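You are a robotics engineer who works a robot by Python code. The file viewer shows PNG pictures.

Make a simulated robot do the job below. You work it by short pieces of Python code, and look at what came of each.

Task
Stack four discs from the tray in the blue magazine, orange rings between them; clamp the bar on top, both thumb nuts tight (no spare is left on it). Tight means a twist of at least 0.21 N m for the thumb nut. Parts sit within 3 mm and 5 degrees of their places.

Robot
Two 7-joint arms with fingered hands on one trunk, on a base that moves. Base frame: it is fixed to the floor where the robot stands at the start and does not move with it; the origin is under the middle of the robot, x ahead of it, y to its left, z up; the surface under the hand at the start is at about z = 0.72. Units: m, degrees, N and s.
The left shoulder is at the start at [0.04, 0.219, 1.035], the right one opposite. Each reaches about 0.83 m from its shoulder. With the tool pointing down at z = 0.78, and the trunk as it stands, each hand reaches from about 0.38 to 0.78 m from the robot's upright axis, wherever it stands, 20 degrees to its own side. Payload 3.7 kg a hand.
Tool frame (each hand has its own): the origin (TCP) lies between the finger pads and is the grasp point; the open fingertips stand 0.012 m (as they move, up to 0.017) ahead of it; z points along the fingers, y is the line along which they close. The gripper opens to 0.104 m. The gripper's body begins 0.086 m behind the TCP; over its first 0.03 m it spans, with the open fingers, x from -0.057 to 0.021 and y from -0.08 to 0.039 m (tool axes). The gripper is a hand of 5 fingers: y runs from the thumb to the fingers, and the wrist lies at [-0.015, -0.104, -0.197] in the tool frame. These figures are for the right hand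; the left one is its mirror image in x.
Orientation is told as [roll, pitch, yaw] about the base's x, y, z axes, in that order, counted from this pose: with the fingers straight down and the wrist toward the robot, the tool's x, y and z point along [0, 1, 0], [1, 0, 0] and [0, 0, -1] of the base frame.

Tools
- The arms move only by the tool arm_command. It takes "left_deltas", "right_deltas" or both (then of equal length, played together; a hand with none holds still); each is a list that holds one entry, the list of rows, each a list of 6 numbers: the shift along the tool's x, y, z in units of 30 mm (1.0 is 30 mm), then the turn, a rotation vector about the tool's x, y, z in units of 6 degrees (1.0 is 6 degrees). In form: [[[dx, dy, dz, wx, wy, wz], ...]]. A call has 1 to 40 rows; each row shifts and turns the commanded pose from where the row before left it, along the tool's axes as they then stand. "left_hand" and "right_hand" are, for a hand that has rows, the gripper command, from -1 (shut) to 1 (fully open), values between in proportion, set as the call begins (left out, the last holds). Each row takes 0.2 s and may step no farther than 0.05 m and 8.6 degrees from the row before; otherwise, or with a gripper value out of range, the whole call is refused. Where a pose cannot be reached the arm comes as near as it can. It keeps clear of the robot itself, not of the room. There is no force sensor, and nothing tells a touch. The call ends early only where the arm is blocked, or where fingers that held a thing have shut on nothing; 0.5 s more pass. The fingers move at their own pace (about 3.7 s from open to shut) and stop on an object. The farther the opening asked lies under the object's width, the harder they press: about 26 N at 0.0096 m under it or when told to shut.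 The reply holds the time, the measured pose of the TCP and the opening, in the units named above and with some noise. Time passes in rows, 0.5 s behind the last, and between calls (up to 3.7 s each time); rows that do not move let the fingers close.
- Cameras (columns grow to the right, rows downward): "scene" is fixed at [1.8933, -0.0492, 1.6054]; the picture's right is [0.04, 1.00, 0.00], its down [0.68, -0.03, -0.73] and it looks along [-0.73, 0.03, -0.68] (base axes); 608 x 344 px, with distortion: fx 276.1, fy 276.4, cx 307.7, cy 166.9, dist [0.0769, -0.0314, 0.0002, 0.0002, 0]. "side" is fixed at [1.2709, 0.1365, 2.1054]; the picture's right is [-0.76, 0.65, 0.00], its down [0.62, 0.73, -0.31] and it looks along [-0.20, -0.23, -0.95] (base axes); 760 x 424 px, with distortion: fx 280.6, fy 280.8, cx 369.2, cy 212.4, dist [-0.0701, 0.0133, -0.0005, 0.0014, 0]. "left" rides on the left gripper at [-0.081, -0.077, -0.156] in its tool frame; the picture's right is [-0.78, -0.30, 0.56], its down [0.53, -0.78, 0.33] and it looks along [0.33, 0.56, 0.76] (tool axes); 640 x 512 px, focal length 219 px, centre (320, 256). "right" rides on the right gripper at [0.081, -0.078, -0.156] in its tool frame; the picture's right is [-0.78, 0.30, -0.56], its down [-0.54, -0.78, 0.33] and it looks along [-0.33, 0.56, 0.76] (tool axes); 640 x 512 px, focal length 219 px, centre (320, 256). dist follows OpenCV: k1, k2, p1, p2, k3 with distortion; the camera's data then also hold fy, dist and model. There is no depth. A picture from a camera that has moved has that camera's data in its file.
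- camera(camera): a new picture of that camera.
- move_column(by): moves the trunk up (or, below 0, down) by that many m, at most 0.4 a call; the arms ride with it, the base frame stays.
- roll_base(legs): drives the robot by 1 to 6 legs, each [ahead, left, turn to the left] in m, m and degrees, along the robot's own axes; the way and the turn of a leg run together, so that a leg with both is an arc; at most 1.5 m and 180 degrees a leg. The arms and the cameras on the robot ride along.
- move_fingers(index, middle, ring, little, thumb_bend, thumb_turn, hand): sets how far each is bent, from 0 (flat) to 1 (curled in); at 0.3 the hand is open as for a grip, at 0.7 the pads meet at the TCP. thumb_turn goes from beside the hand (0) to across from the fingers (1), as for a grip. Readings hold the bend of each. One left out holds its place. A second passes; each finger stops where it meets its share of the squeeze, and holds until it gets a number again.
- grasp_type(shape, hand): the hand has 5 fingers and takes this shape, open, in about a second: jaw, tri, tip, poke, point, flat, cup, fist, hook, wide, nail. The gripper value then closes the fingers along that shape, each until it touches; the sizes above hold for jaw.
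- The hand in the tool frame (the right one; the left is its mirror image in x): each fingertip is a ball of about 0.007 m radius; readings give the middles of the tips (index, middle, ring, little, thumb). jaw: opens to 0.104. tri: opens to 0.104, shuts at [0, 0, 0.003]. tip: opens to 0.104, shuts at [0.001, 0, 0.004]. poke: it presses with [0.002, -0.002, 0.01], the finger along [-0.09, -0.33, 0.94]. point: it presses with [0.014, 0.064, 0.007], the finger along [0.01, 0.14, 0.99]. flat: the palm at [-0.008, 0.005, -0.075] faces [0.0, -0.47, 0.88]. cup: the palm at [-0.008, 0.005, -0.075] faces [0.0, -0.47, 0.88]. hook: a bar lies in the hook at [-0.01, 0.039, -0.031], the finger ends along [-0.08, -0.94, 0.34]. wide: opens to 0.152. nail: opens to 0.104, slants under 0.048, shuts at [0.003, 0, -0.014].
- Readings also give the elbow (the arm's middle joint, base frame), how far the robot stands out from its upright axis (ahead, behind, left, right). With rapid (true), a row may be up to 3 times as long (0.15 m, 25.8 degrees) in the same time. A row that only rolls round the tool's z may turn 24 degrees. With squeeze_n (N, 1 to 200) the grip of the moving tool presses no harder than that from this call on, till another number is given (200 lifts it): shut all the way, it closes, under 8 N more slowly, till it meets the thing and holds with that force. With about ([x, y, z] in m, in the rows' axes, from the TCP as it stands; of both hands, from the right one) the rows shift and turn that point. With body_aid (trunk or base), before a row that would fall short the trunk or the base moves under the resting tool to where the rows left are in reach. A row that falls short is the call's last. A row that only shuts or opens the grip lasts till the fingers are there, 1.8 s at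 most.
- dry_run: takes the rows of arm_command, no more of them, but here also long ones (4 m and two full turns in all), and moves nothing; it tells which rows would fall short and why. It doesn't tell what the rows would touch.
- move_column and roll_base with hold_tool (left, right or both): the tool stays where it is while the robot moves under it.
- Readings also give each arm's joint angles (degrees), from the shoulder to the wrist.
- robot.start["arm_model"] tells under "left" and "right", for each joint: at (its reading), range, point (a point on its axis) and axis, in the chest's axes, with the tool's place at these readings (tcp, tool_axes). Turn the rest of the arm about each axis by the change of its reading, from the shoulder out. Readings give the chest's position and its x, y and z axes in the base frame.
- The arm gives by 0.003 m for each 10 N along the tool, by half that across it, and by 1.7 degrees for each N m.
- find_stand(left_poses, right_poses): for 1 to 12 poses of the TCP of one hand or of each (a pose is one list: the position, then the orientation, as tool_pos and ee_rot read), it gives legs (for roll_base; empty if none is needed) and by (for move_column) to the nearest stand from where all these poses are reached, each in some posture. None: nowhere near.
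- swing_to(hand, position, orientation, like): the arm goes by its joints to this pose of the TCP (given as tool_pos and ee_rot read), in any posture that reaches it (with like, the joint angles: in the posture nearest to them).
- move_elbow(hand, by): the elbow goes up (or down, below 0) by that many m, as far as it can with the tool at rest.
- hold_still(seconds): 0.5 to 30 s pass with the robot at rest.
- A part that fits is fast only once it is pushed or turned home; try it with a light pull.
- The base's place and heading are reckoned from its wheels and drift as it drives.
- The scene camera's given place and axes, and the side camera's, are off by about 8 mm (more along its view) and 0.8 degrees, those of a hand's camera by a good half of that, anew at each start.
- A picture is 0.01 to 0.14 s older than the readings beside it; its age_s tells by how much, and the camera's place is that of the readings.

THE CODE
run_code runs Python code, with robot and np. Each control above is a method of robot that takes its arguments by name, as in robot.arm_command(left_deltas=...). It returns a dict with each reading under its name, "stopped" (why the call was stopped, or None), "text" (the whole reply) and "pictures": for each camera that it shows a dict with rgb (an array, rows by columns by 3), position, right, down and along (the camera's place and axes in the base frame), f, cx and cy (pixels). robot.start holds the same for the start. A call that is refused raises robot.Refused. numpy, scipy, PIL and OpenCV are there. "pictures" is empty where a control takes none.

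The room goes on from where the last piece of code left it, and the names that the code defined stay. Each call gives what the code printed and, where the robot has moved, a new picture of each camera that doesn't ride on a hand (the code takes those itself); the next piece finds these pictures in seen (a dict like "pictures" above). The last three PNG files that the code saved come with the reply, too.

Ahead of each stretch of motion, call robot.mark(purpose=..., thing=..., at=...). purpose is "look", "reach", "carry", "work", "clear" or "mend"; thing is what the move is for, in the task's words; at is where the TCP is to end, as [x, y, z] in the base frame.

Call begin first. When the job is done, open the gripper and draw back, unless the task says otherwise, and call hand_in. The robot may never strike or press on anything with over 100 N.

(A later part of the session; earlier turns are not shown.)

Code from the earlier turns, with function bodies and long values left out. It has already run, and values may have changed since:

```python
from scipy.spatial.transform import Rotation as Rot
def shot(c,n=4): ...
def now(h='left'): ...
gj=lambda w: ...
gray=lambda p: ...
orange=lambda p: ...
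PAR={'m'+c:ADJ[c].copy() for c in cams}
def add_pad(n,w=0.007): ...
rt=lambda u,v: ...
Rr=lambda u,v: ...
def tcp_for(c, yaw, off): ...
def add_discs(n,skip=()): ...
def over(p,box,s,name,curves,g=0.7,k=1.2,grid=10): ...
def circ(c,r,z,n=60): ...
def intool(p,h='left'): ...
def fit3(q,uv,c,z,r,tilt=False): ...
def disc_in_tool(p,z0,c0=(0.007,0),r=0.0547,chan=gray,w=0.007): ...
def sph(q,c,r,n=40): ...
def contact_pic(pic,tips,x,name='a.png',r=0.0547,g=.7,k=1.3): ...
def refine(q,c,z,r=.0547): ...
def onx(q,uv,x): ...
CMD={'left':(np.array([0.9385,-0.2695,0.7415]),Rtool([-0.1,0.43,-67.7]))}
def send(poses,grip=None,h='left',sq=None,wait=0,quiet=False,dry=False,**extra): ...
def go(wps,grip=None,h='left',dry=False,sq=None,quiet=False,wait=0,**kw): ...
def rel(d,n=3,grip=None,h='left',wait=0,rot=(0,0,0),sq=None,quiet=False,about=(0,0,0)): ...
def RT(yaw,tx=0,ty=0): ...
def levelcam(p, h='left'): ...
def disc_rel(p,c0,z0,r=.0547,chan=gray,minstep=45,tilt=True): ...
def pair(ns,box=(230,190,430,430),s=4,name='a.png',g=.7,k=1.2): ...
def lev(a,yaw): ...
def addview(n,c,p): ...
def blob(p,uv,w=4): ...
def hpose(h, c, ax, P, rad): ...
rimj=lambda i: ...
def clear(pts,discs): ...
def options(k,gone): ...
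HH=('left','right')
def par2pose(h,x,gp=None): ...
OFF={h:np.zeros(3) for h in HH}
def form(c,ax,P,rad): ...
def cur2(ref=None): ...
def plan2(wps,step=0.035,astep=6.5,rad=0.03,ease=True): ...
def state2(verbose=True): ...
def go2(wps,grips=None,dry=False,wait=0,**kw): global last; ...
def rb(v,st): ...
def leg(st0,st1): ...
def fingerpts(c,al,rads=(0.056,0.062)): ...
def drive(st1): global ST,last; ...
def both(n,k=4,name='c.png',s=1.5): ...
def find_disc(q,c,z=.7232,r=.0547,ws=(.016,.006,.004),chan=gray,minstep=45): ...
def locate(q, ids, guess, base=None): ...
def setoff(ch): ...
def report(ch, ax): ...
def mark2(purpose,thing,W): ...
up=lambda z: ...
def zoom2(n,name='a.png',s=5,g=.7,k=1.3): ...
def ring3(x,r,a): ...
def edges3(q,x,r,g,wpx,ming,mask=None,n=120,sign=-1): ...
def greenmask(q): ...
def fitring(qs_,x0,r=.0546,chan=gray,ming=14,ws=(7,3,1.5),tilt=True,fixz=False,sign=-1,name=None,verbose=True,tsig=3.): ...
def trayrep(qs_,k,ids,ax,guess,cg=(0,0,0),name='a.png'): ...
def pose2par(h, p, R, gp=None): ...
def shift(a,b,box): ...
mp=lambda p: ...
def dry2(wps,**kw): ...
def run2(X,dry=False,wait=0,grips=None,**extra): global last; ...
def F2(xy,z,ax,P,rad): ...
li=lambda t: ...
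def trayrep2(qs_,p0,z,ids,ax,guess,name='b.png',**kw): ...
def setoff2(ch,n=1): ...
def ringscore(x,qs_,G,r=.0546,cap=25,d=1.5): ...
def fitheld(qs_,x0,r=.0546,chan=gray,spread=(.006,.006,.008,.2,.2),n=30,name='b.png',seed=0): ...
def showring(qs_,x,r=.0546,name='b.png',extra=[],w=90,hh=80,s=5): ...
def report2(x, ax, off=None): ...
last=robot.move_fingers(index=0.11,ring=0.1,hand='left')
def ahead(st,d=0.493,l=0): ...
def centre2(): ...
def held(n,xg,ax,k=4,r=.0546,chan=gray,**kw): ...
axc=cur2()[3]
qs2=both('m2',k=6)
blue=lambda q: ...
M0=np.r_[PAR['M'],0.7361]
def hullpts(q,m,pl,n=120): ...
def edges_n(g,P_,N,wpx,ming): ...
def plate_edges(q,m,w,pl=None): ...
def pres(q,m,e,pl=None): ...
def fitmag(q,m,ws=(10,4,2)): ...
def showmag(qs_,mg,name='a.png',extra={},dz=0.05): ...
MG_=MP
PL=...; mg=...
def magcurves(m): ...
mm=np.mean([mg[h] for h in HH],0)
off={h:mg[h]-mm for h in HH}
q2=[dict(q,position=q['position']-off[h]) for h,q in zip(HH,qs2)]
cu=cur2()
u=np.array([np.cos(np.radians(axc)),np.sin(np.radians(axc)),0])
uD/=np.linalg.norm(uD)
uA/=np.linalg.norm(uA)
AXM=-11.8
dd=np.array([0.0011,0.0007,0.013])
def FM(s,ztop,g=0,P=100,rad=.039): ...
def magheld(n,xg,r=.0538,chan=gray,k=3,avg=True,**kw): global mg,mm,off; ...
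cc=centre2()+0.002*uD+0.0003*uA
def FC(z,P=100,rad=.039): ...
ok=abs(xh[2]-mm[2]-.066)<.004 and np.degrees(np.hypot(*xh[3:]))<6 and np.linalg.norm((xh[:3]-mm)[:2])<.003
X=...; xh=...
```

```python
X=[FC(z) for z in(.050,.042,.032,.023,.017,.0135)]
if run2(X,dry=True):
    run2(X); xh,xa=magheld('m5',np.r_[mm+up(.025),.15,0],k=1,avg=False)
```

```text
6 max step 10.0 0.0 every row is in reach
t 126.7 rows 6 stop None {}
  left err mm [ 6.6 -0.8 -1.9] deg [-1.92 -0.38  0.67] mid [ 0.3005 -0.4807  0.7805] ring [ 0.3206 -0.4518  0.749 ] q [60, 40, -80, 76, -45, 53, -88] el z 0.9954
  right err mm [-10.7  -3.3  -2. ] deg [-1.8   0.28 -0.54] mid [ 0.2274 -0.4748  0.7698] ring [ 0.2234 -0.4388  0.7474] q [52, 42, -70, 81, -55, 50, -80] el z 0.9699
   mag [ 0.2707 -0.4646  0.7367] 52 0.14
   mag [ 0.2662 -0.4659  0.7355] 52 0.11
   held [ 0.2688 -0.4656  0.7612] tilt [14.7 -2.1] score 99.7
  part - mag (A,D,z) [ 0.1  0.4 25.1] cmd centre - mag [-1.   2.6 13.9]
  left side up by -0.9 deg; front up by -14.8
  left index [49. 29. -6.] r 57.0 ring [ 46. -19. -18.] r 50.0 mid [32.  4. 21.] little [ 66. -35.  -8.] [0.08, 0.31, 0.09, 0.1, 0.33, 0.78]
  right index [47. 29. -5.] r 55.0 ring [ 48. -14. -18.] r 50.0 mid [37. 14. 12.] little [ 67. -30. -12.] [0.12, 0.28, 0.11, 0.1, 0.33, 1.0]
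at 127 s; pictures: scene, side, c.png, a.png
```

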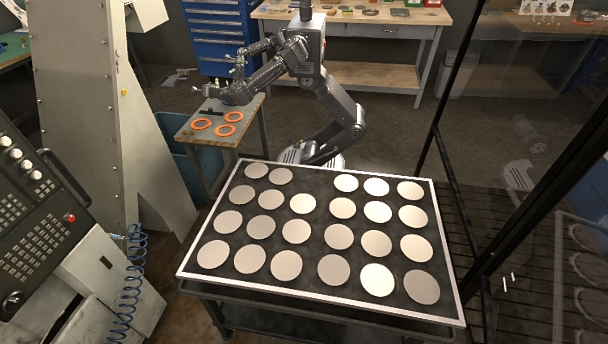

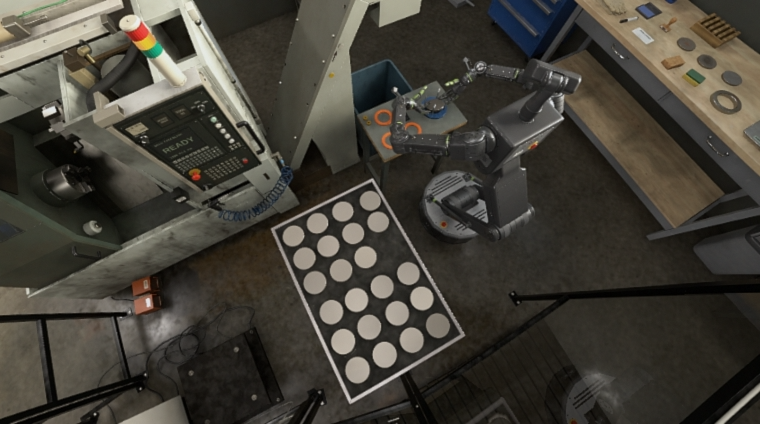

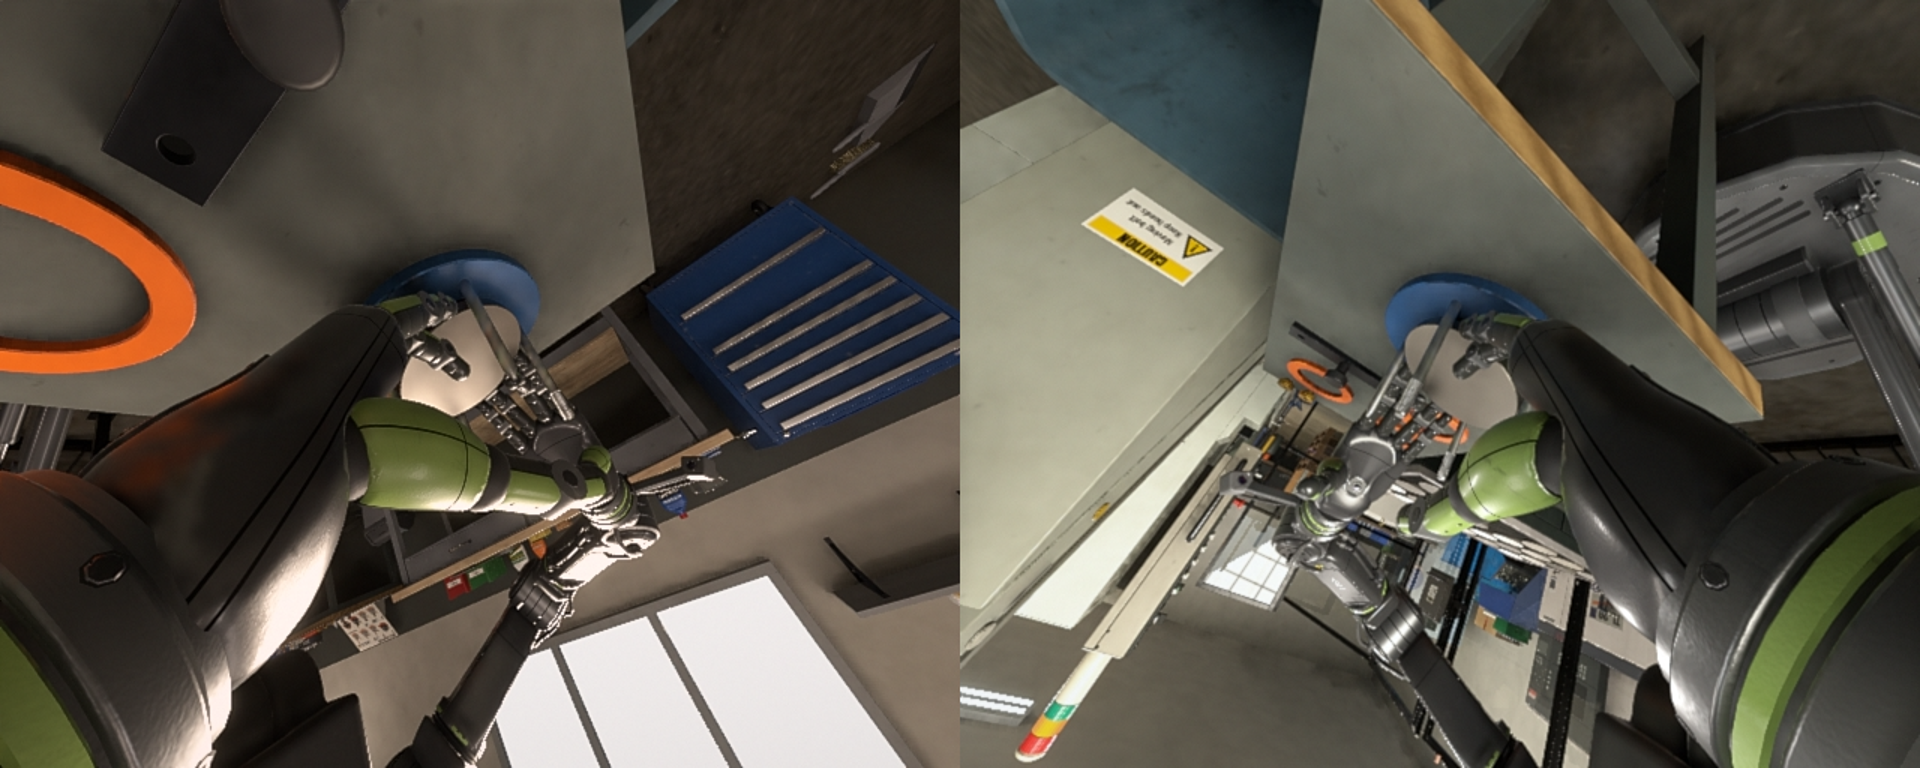

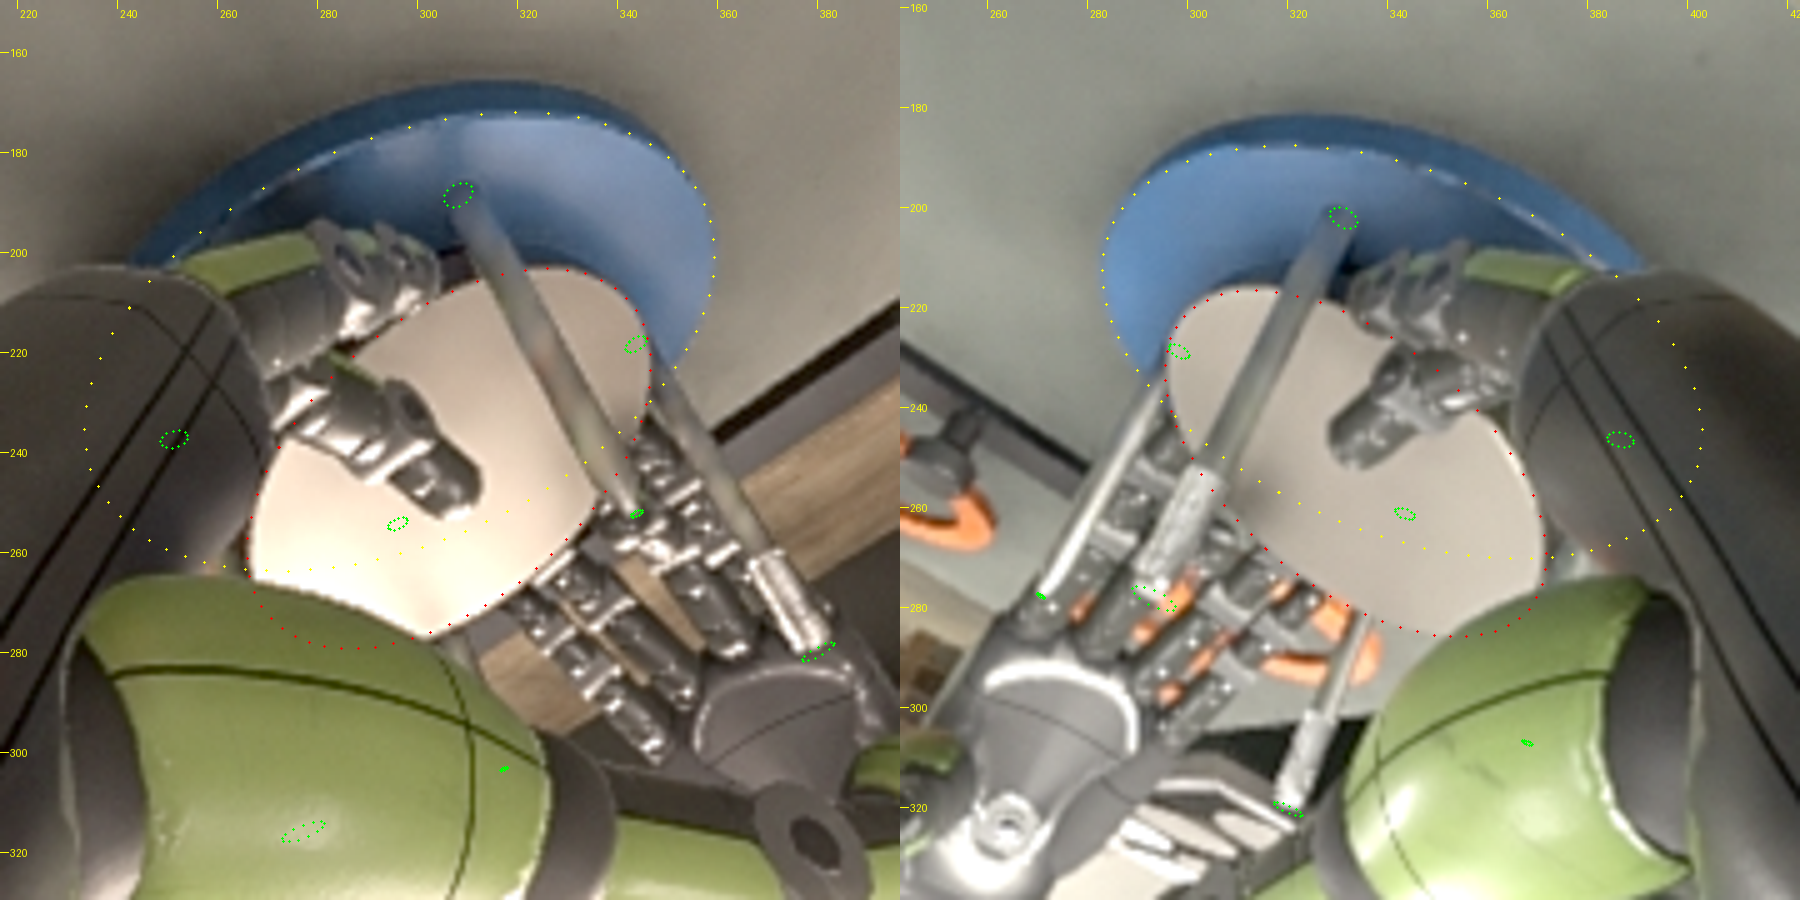

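```python
cc=cc-0.0015*uD
X=[FC(.010,96,.042),FC(.008,91,.046),FC(.007,86,.051),FC(.0065,81,.057),FC(.0065,77,.064),FC(.007,74,.071),FC(.010,73,.074)]
if run2(X,dry=True):
    mark2('clear','disc',X[-1]); run2(X); xh,xa=magheld('m6',np.r_[mm+up(.0095),0,0],k=1,avg=False,spread=(.002,.002,.004,.06,.06))
```

```text
7 max step 5.8 5.0 every row is in reach
t 128.6 rows 7 stop None {}
  left err mm [ 2.8  0.6 -1.4] deg [-0.93 -0.02  0.1 ] mid [ 0.317  -0.4818  0.768 ] ring [ 0.349  -0.4612  0.7451] q [79, 37, -98, 86, -68, 51, -57] el z 1.0662
  right err mm [-6.  -1.  -2.2] deg [-0.6   0.02  0.12] mid [ 0.2092 -0.4648  0.7605] ring [ 0.1954 -0.4277  0.7436] q [72, 40, -88, 89, -78, 53, -48] el z 1.0393
   mag [ 0.2699 -0.4664  0.7362] 52 0.13
   mag [ 0.2684 -0.4667  0.7356] 79 0.17
   held [ 0.2687 -0.4655  0.7474] tilt [ 0.4 -0.2] score 118.6
  part - mag (A,D,z) [ 0.1 -1.1 11.5] cmd centre - mag [-0.9 -0.3 10.2]
  left side up by 0.1 deg; front up by -0.4
  left index [73. 21.  2.] r 76.0 ring [ 77. -20.  -3.] r 80.0 mid [50.  6. 20.] little [ 88. -40.  18.] [0.13, 0.31, 0.1, 0.1, 0.33, 0.75]
  right index [74. 22. -1.] r 77.0 ring [ 79. -22.  -3.] r 82.0 mid [58. 11. 14.] little [ 92. -36.  14.] [0.14, 0.29, 0.12, 0.1, 0.33, 1.0]
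at 129 s; pictures: scene, side, c.png, a.png
```

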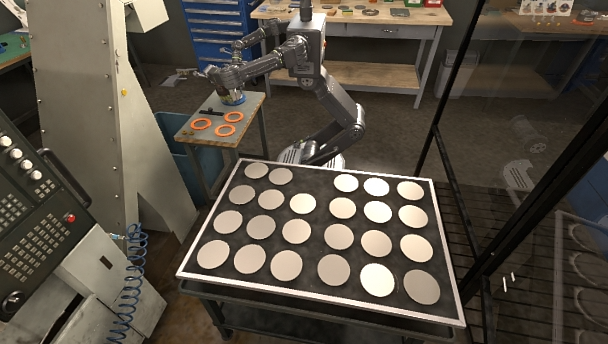

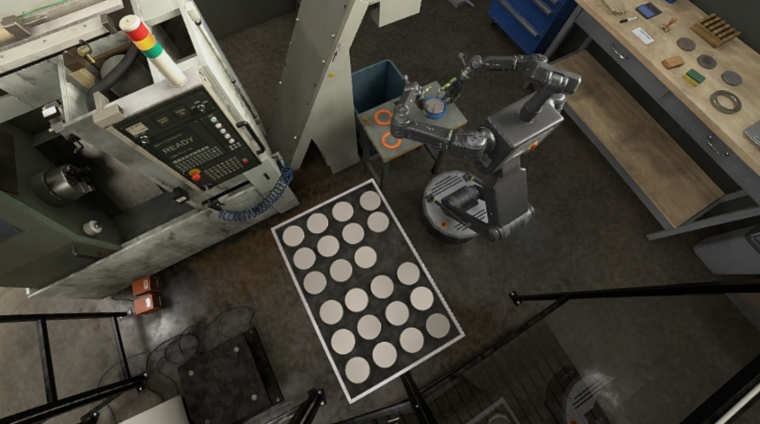

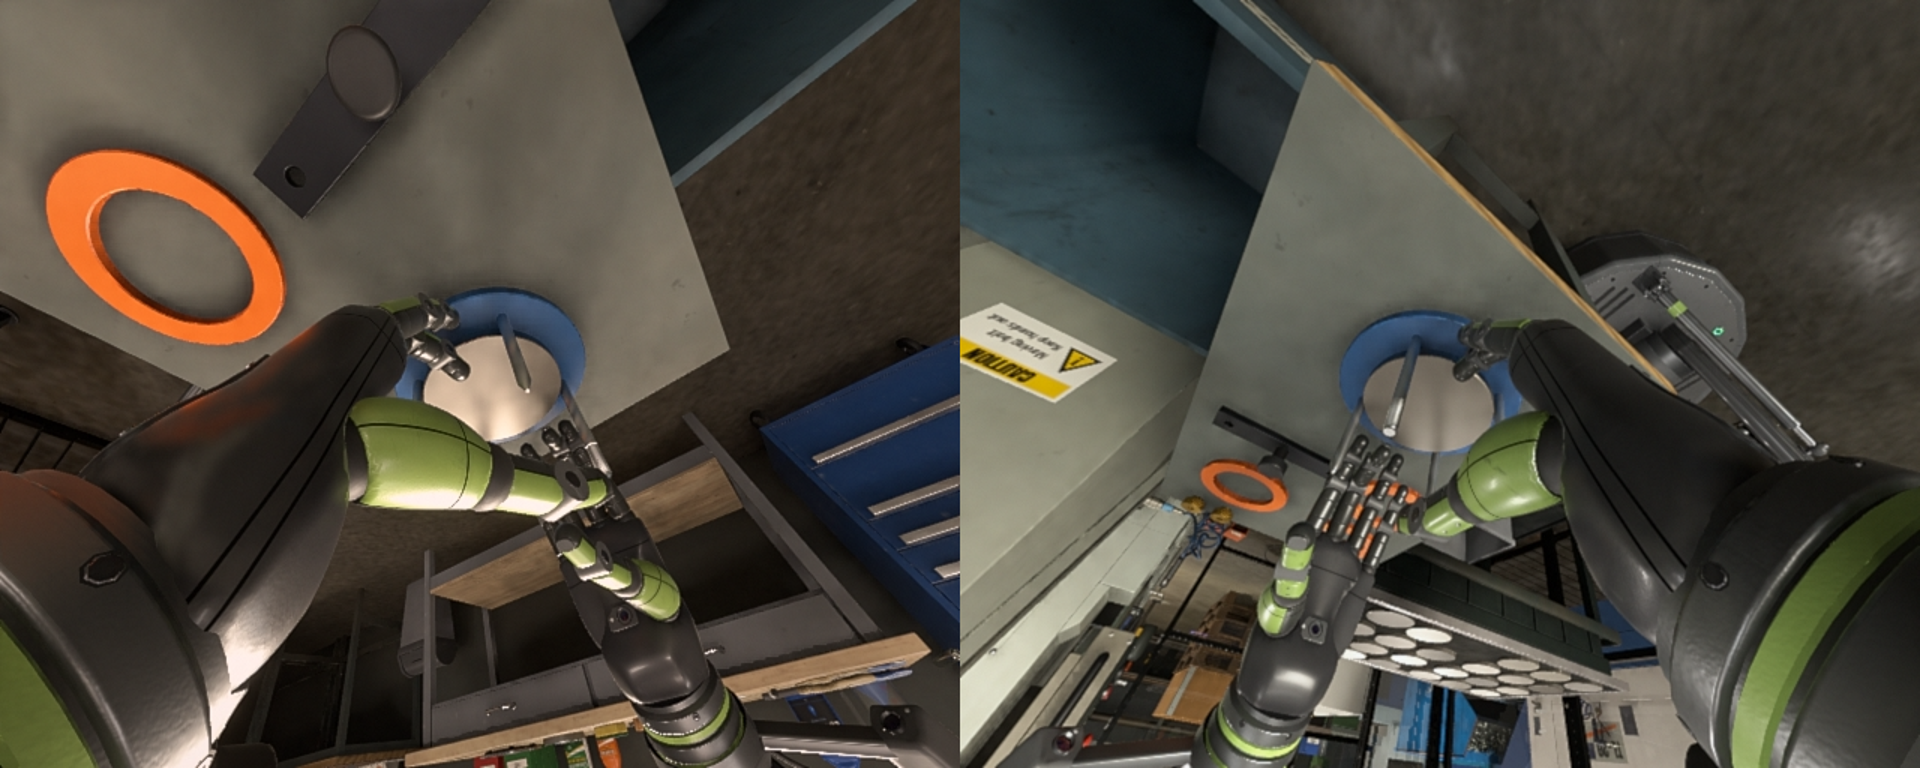

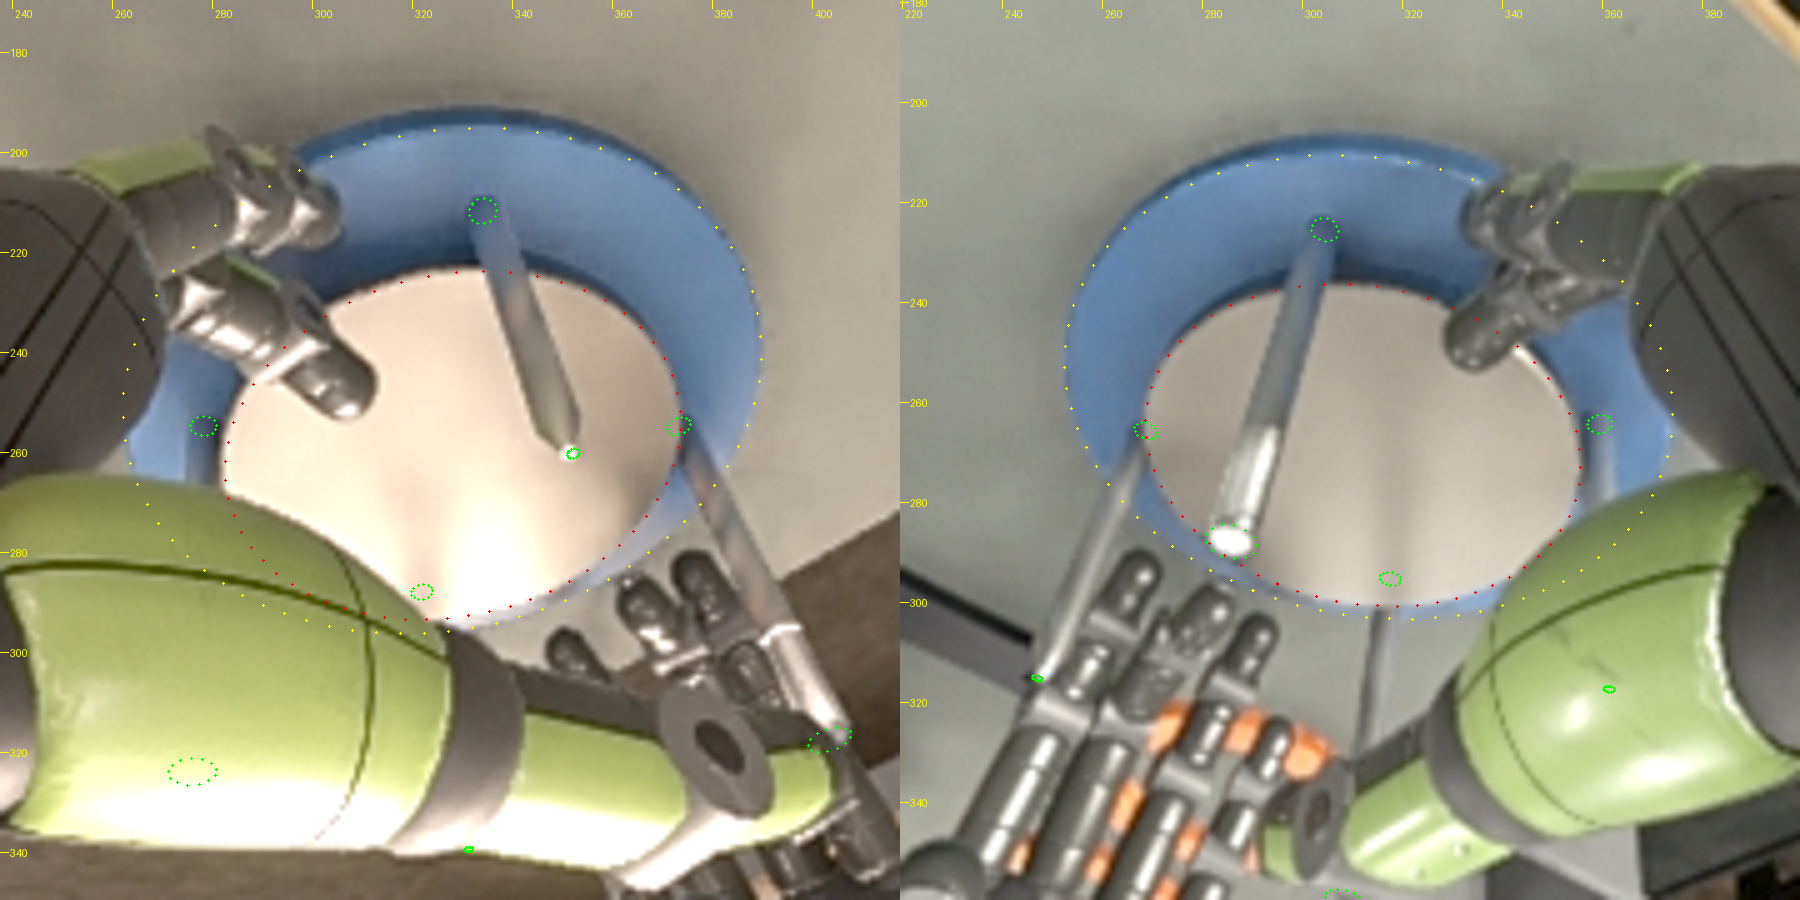

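```python
qs2=both('m7',k=4,name=None); q=qs2[0]
sh=mm-M0; print(sh)
r0=fitring([q],np.r_[PAR['R0'],.729]+sh+off['left'],r=.054,chan=orange,tilt=False,ming=20)
a=np.linspace(0,6.28,90)
over(q,(20,85,220,245),7,'a.png',[(ring3(r0,.054,a),'blue'),(ring3(r0,.0376,a),'blue'),(ring3(r0[:3]-up(.006),.0376,a),'cyan'),(ring3(r0[:3]-up(.008),.0376,a),'lime')],grid=20)
RP={k:np.r_[PAR['R%d'%k],.729]+sh for k in range(3)}
for k in range(3):
  for ax in (-10,5,20):
    print(k,ax,end=' '); run2(plan2([FC(.118,70,.070),F2(RP[k],.85,ax,60,.068),F2(RP[k],.731,ax,58,.052),F2(RP[k],.85,ax,90,.052)],rad=.04),dry=True)
```

```text
[ 0.0023 -0.0031 -0.0002]
   ring fit [ 0.477  -0.4295  0.7283] tilt [ 0. -0.] inliers [109]
0 -10 17 max step 36.8 6.4 every row is in reach
0 5 17 max step 37.0 6.5 every row is in reach
0 20 17 max step 37.9 6.5 every row is in reach
1 -10 21 max step 35.7 6.4 right hand would fall short: row 14, 15 (row 14: joint 2 at its end (1 is at the shoulder); short by 0.013 m and 0.0 degrees; the last pose is in reach with the trunk moved by 0.05 m; with body_aid the robot looks for a place from which the rows are in reach)
1 5 21 max step 36.1 6.4 right hand would fall short: row 13, 14, 15 (row 13: joint 2 at its end (1 is at the shoulder); short by 0.008 m and 0.0 degrees; the last pose is in reach with the trunk moved by -0.25 m; with body_aid the robot looks for a place from which the rows are in reach)
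1 20 21 max step 36.6 6.4 right hand would fall short: row 13, 14, 15 (row 13: joint 2 at its end (1 is at the shoulder); short by 0.034 m and 3.0 degrees; no clear posture reaches the last pose from here; it does with the base 0.1 m ahead and 0.0 to the left; with body_aid the robot looks for a place from which the rows are in reach)
2 -10 20 max step 35.7 6.4 left hand would fall short: row 18, 19, 20 (row 18: joint 4 at its end (1 is at the shoulder); short by 0.009 m and 2.0 degrees; no clear posture reaches the last pose from here; it does with the base 0.1 m ahead and 0.0 to the left; it does with the tool turned by [-4.0, -21.0, 21.0] degrees about the base axes; with body_aid the robot looks for a place from which the rows are in reach) | right hand would fall short: row 11, 12, 13, 14 (row 11: joint 2 at its end (1 is at the shoulder); short by 0.013 m and 1.0 degrees; another posture of the arm reaches the last pose; with body_aid the robot looks for a place from which the rows are in reach)
2 5 20 max step 35.9 6.4 right hand would fall short: row 10, 11, 12, 13, 14, 15 (row 10: joint 2 at its end (1 is at the shoulder); short by 0.009 m and 1.0 degrees; no clear posture reaches the last pose from here; it does with the base 0.2 m ahead and 0.0 to the left; with body_aid the robot looks for a place from which the rows are in reach)
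2 20 21 max step 34.4 6.2 right hand would fall short: row 10, 11, 12, 13, 14, 15 (row 10: joint 2 at its end (1 is at the shoulder); short by 0.018 m and 2.0 degrees; no clear posture reaches the last pose from here; it does with the base 0.141 m ahead and 0.141 to the left; with body_aid the robot looks for a place from which the rows are in reach)
at 129 s; pictures: scene, side, a.png
```

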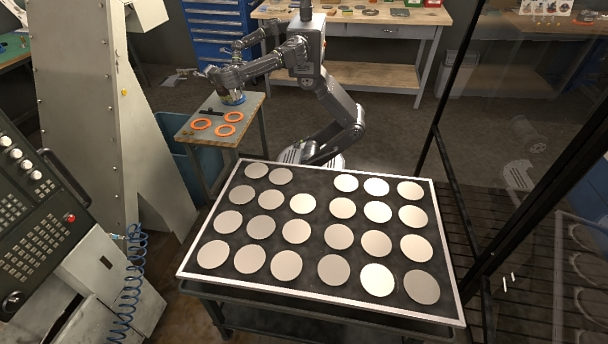

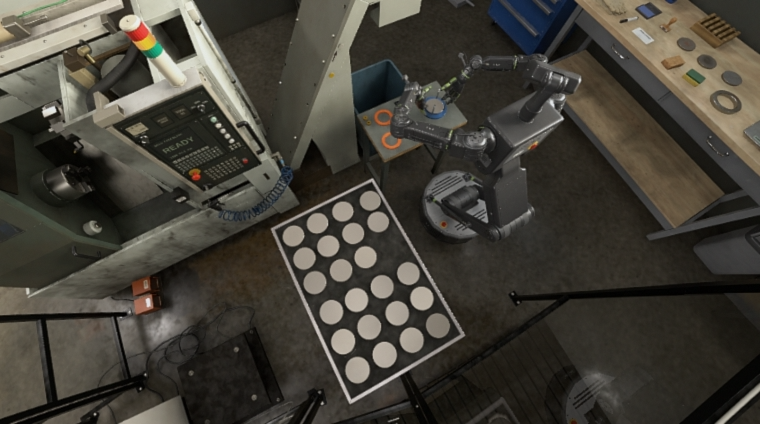

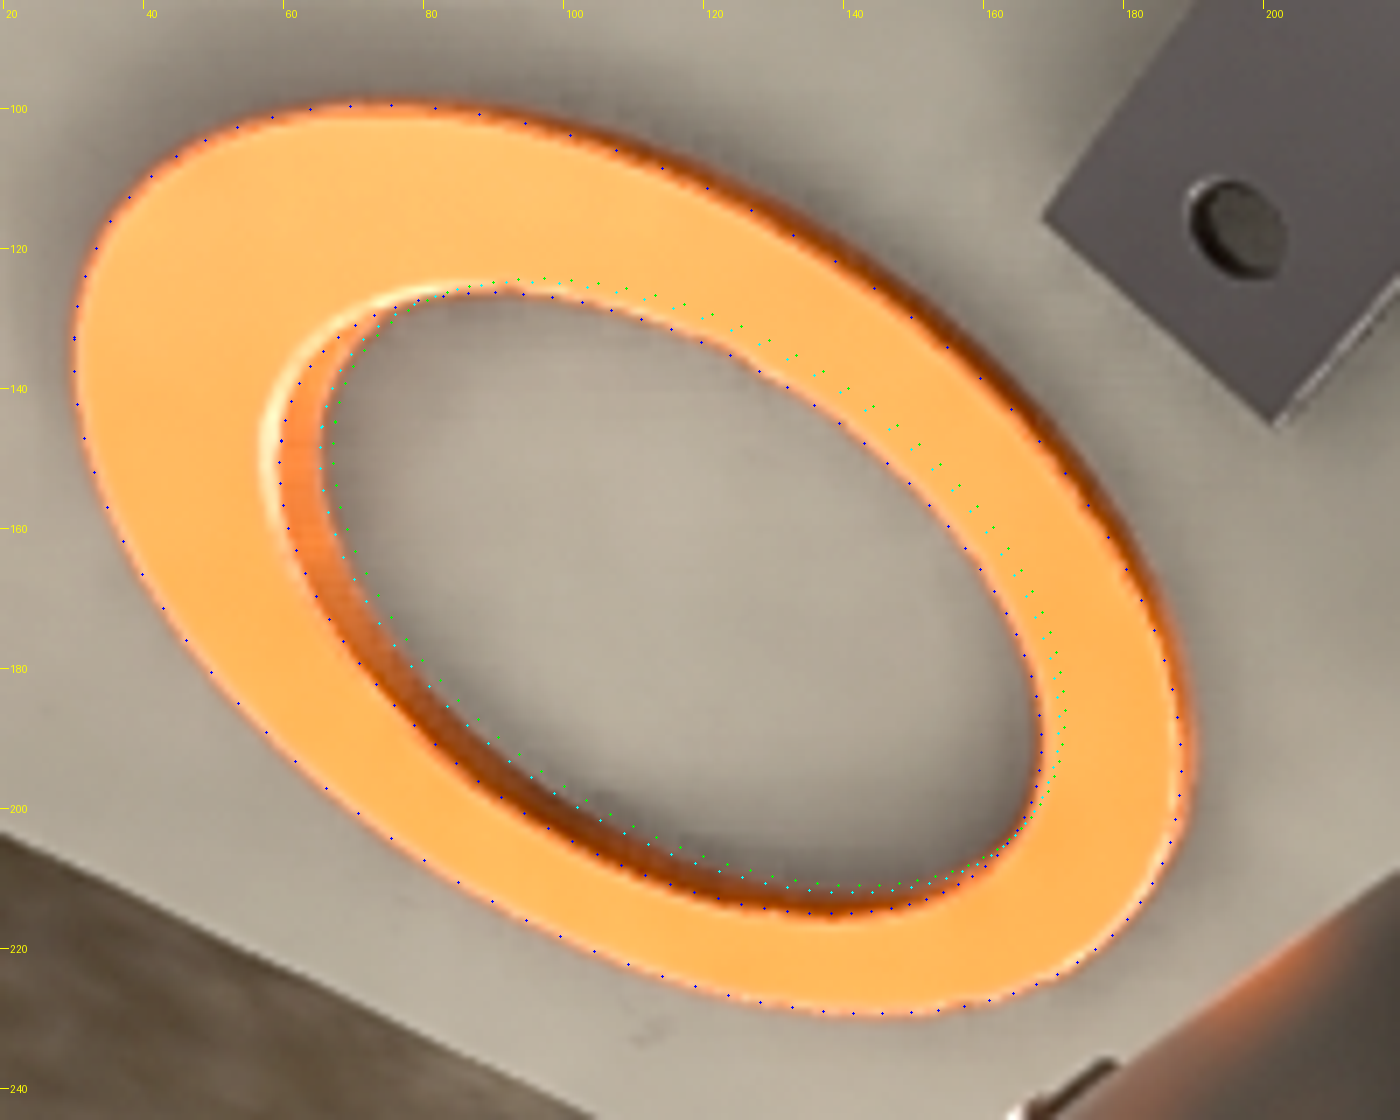

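```python
OFF={h:np.zeros(3) for h in HH}
r0c=r0[:3]-off['left']
X=plan2([FC(.128,70,.070),F2(r0c,.862,-10,60,.068),F2(r0c,.745,-10,58,.068)],rad=.025,step=.04)
print(X[:,[0,2,6,8]].round(3).T)
if run2(X,dry=True):
    mark2('reach','orange ring',X[-1]); run2(X,squeeze_n=8)
    print(last['left_fingertips'],last['right_fingertips'],last['left_bend'],last['right_bend'])
    qs2=both('r1',k=3); zoom2('r1')
```

```text
[[0.34  0.339 0.338 0.363 0.401 0.439 0.477 0.515 0.543 0.543 0.543 0.543]
 [0.767 0.805 0.843 0.864 0.863 0.863 0.863 0.862 0.843 0.804 0.765 0.745]
 [0.196 0.198 0.199 0.226 0.265 0.303 0.342 0.38  0.409 0.409 0.409 0.409]
 [0.764 0.803 0.842 0.864 0.863 0.863 0.863 0.862 0.843 0.804 0.765 0.745]]
12 max step 41.5 1.9 every row is in reach
t 132.1 rows 12 stop None {}
  left err mm [ 3.3  0.4 -0.6] deg [-0.73  0.    0.05] mid [ 0.515  -0.4418  0.7584] ring [ 0.5512 -0.4211  0.7433] q [87, 63, -107, 104, -79, 58, -56] el z 1.1015
  right err mm [-4.7  0.2 -4.1] deg [-0.64 -0.17  0.02] mid [ 0.4286 -0.4296  0.753 ] ring [ 0.4099 -0.3923  0.7421] q [81, 2, -100, 81, -94, 58, -10] el z 1.0649
[[-0.0094, 0.0834, -0.0104], [0.0042, 0.057, 0.0061], [0.0309, 0.087, -0.0127], [0.0504, 0.0707, -0.0299], [-0.0388, -0.047, -0.0001]] [[0.0082, 0.08, -0.0082], [-0.0029, 0.0614, 0.0029], [-0.0364, 0.084, -0.0121], [-0.0499, 0.0711, -0.0301], [-0.0035, -0.0444, 0.0048]] [0.13, 0.31, 0.1, 0.1, 0.33, 0.74] [0.14, 0.29, 0.12, 0.1, 0.33, 1.0]
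at 132 s; pictures: scene, side, c.png, a.png
```

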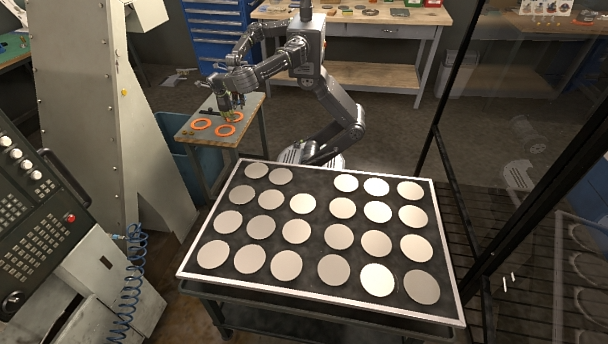

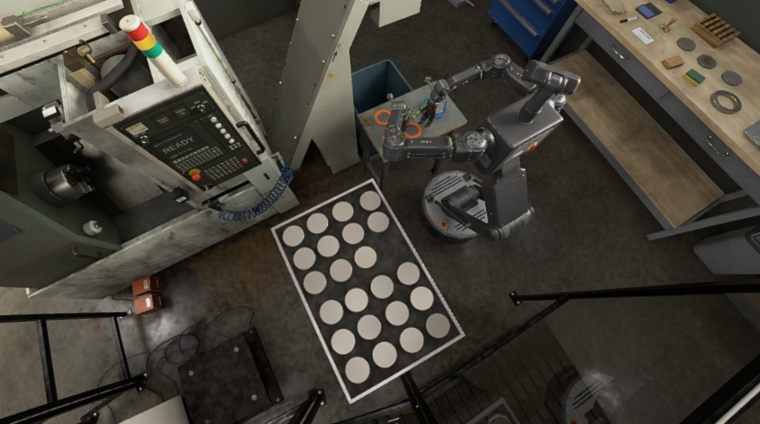

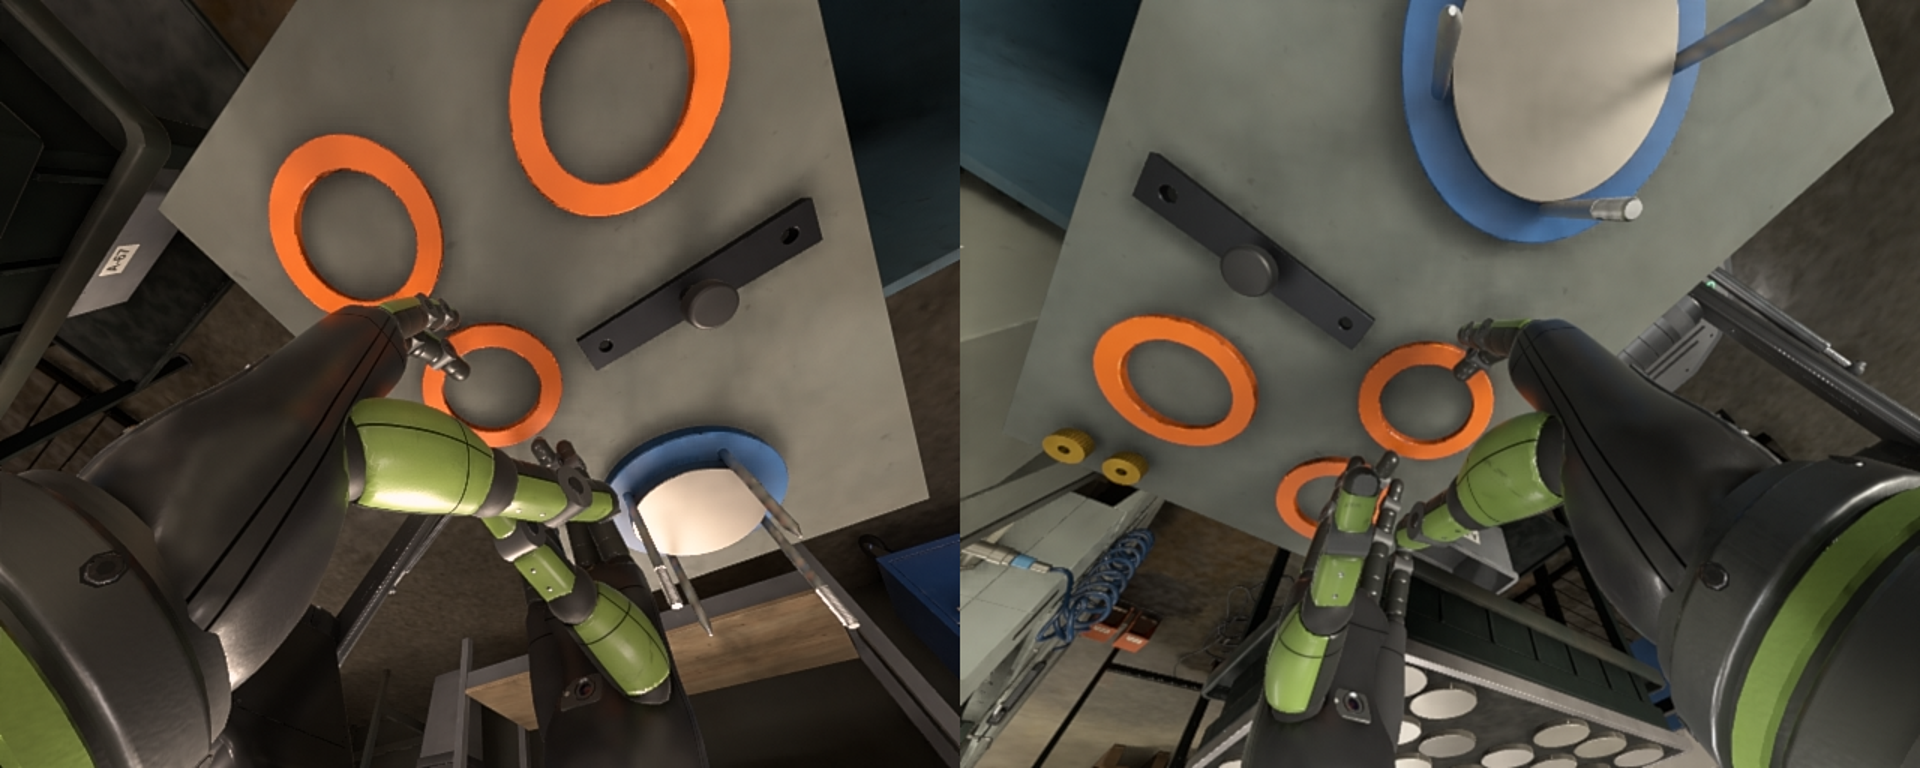

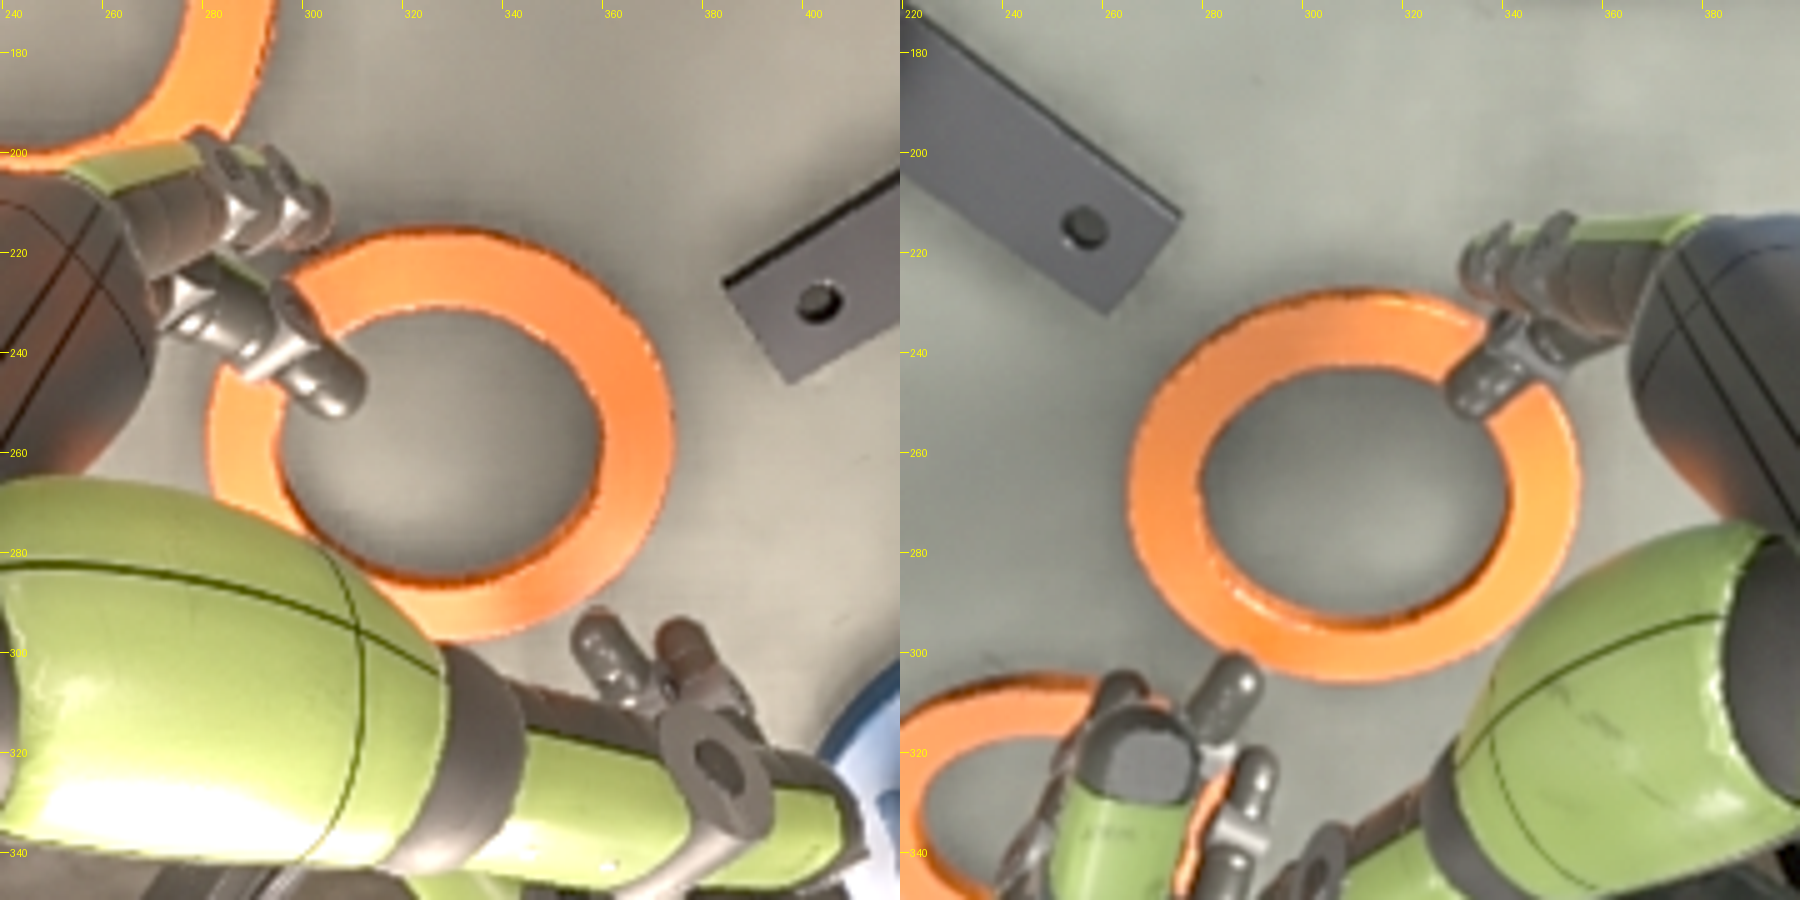

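```python
def nowm(h,n=3):
    ps=[now(h) for i in range(n)]; return np.mean([p[0] for p in ps],0),Rot.from_matrix([p[1] for p in ps]).mean().as_matrix()
def resync(hs=HH):
    for h in hs: CMD[h]=nowm(h)
def fingers(mid=.42):
    global last
    for h in HH: last=robot.move_fingers(index=0.1,ring=0.1,middle=mid,hand=h)
    for h in HH: print(' ',h,last[h+'_fingertips'],last[h+'_bend'])
fingers(); resync(); print(cur2().round(4))
qs2=both('r2',k=3,name=None)
ch={h:fitring([q],r0c,r=.054,chan=orange,tilt=False,ming=20)[:3] for h,q in zip(HH,qs2)}
x=fitring(qs2,r0c,r=.054,chan=orange,tilt=False,ming=20,name='b.png')
xi=fitring(qs2,r0c,r=.0376,chan=orange,tilt=False,ming=20,sign=1,name='a.png')
report(ch,-10); report({h:x[:3] for h in HH},-10)
```

```text
left [[-0.0097, 0.0861, -0.0128], [0.0104, 0.0432, 0.0037], [0.0309, 0.087, -0.0127], [0.0504, 0.0707, -0.0299], [-0.0388, -0.047, -0.0001]] [0.1, 0.42, 0.1, 0.1, 0.33, 0.74]
  right [[0.0093, 0.0856, -0.013], [-0.0108, 0.0446, 0.0054], [-0.0312, 0.086, -0.0131], [-0.0499, 0.0711, -0.0301], [-0.0035, -0.0444, 0.0048]] [0.11, 0.4, 0.1, 0.1, 0.33, 1.0]
[  0.5473  -0.4413   0.7452 -10.0297  57.2791   0.       0.4042  -0.4164   0.7414 170.0716  57.4978   0.    ]
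   ring fit [ 0.4782 -0.4301  0.7285] tilt [0. 0.] inliers [87]
   ring fit [ 0.4777 -0.4303  0.7293] tilt [-0. -0.] inliers [102]
   ring fit [ 0.4782 -0.4302  0.7287] tilt [ 0. -0.] inliers [85, 98]
   ring fit [ 0.4783 -0.4299  0.7285] tilt [-0.  0.] inliers [72, 71]
  left index [69.9 19.  15.6] r 72.4 ring [ 70.3 -21.6  14.8] r 73.5 mid [33. -1. 43.] thumb [-13.  48. 121.] rigid [70.  -1.1 16.6]
  right index [74.8 19.  11.7] r 77.2 ring [ 75.1 -21.5  11.5] r 78.2 mid [37. -1. 36.] thumb [-10.   6. 112.] rigid [74.8 -0.9 12.1]
  left index [69.8 19.  15.4] r 72.4 ring [ 70.3 -21.6  14.6] r 73.5 mid [33. -1. 43.] thumb [-13.  48. 121.] rigid [70.  -1.1 16.5]
  right index [75.2 19.2 12.2] r 77.6 ring [ 75.6 -21.3  12.1] r 78.5 mid [38. -1. 37.] thumb [-10.   7. 112.] rigid [75.3 -0.7 12.7]
at 135 s; pictures: scene, side, b.png, a.png
```

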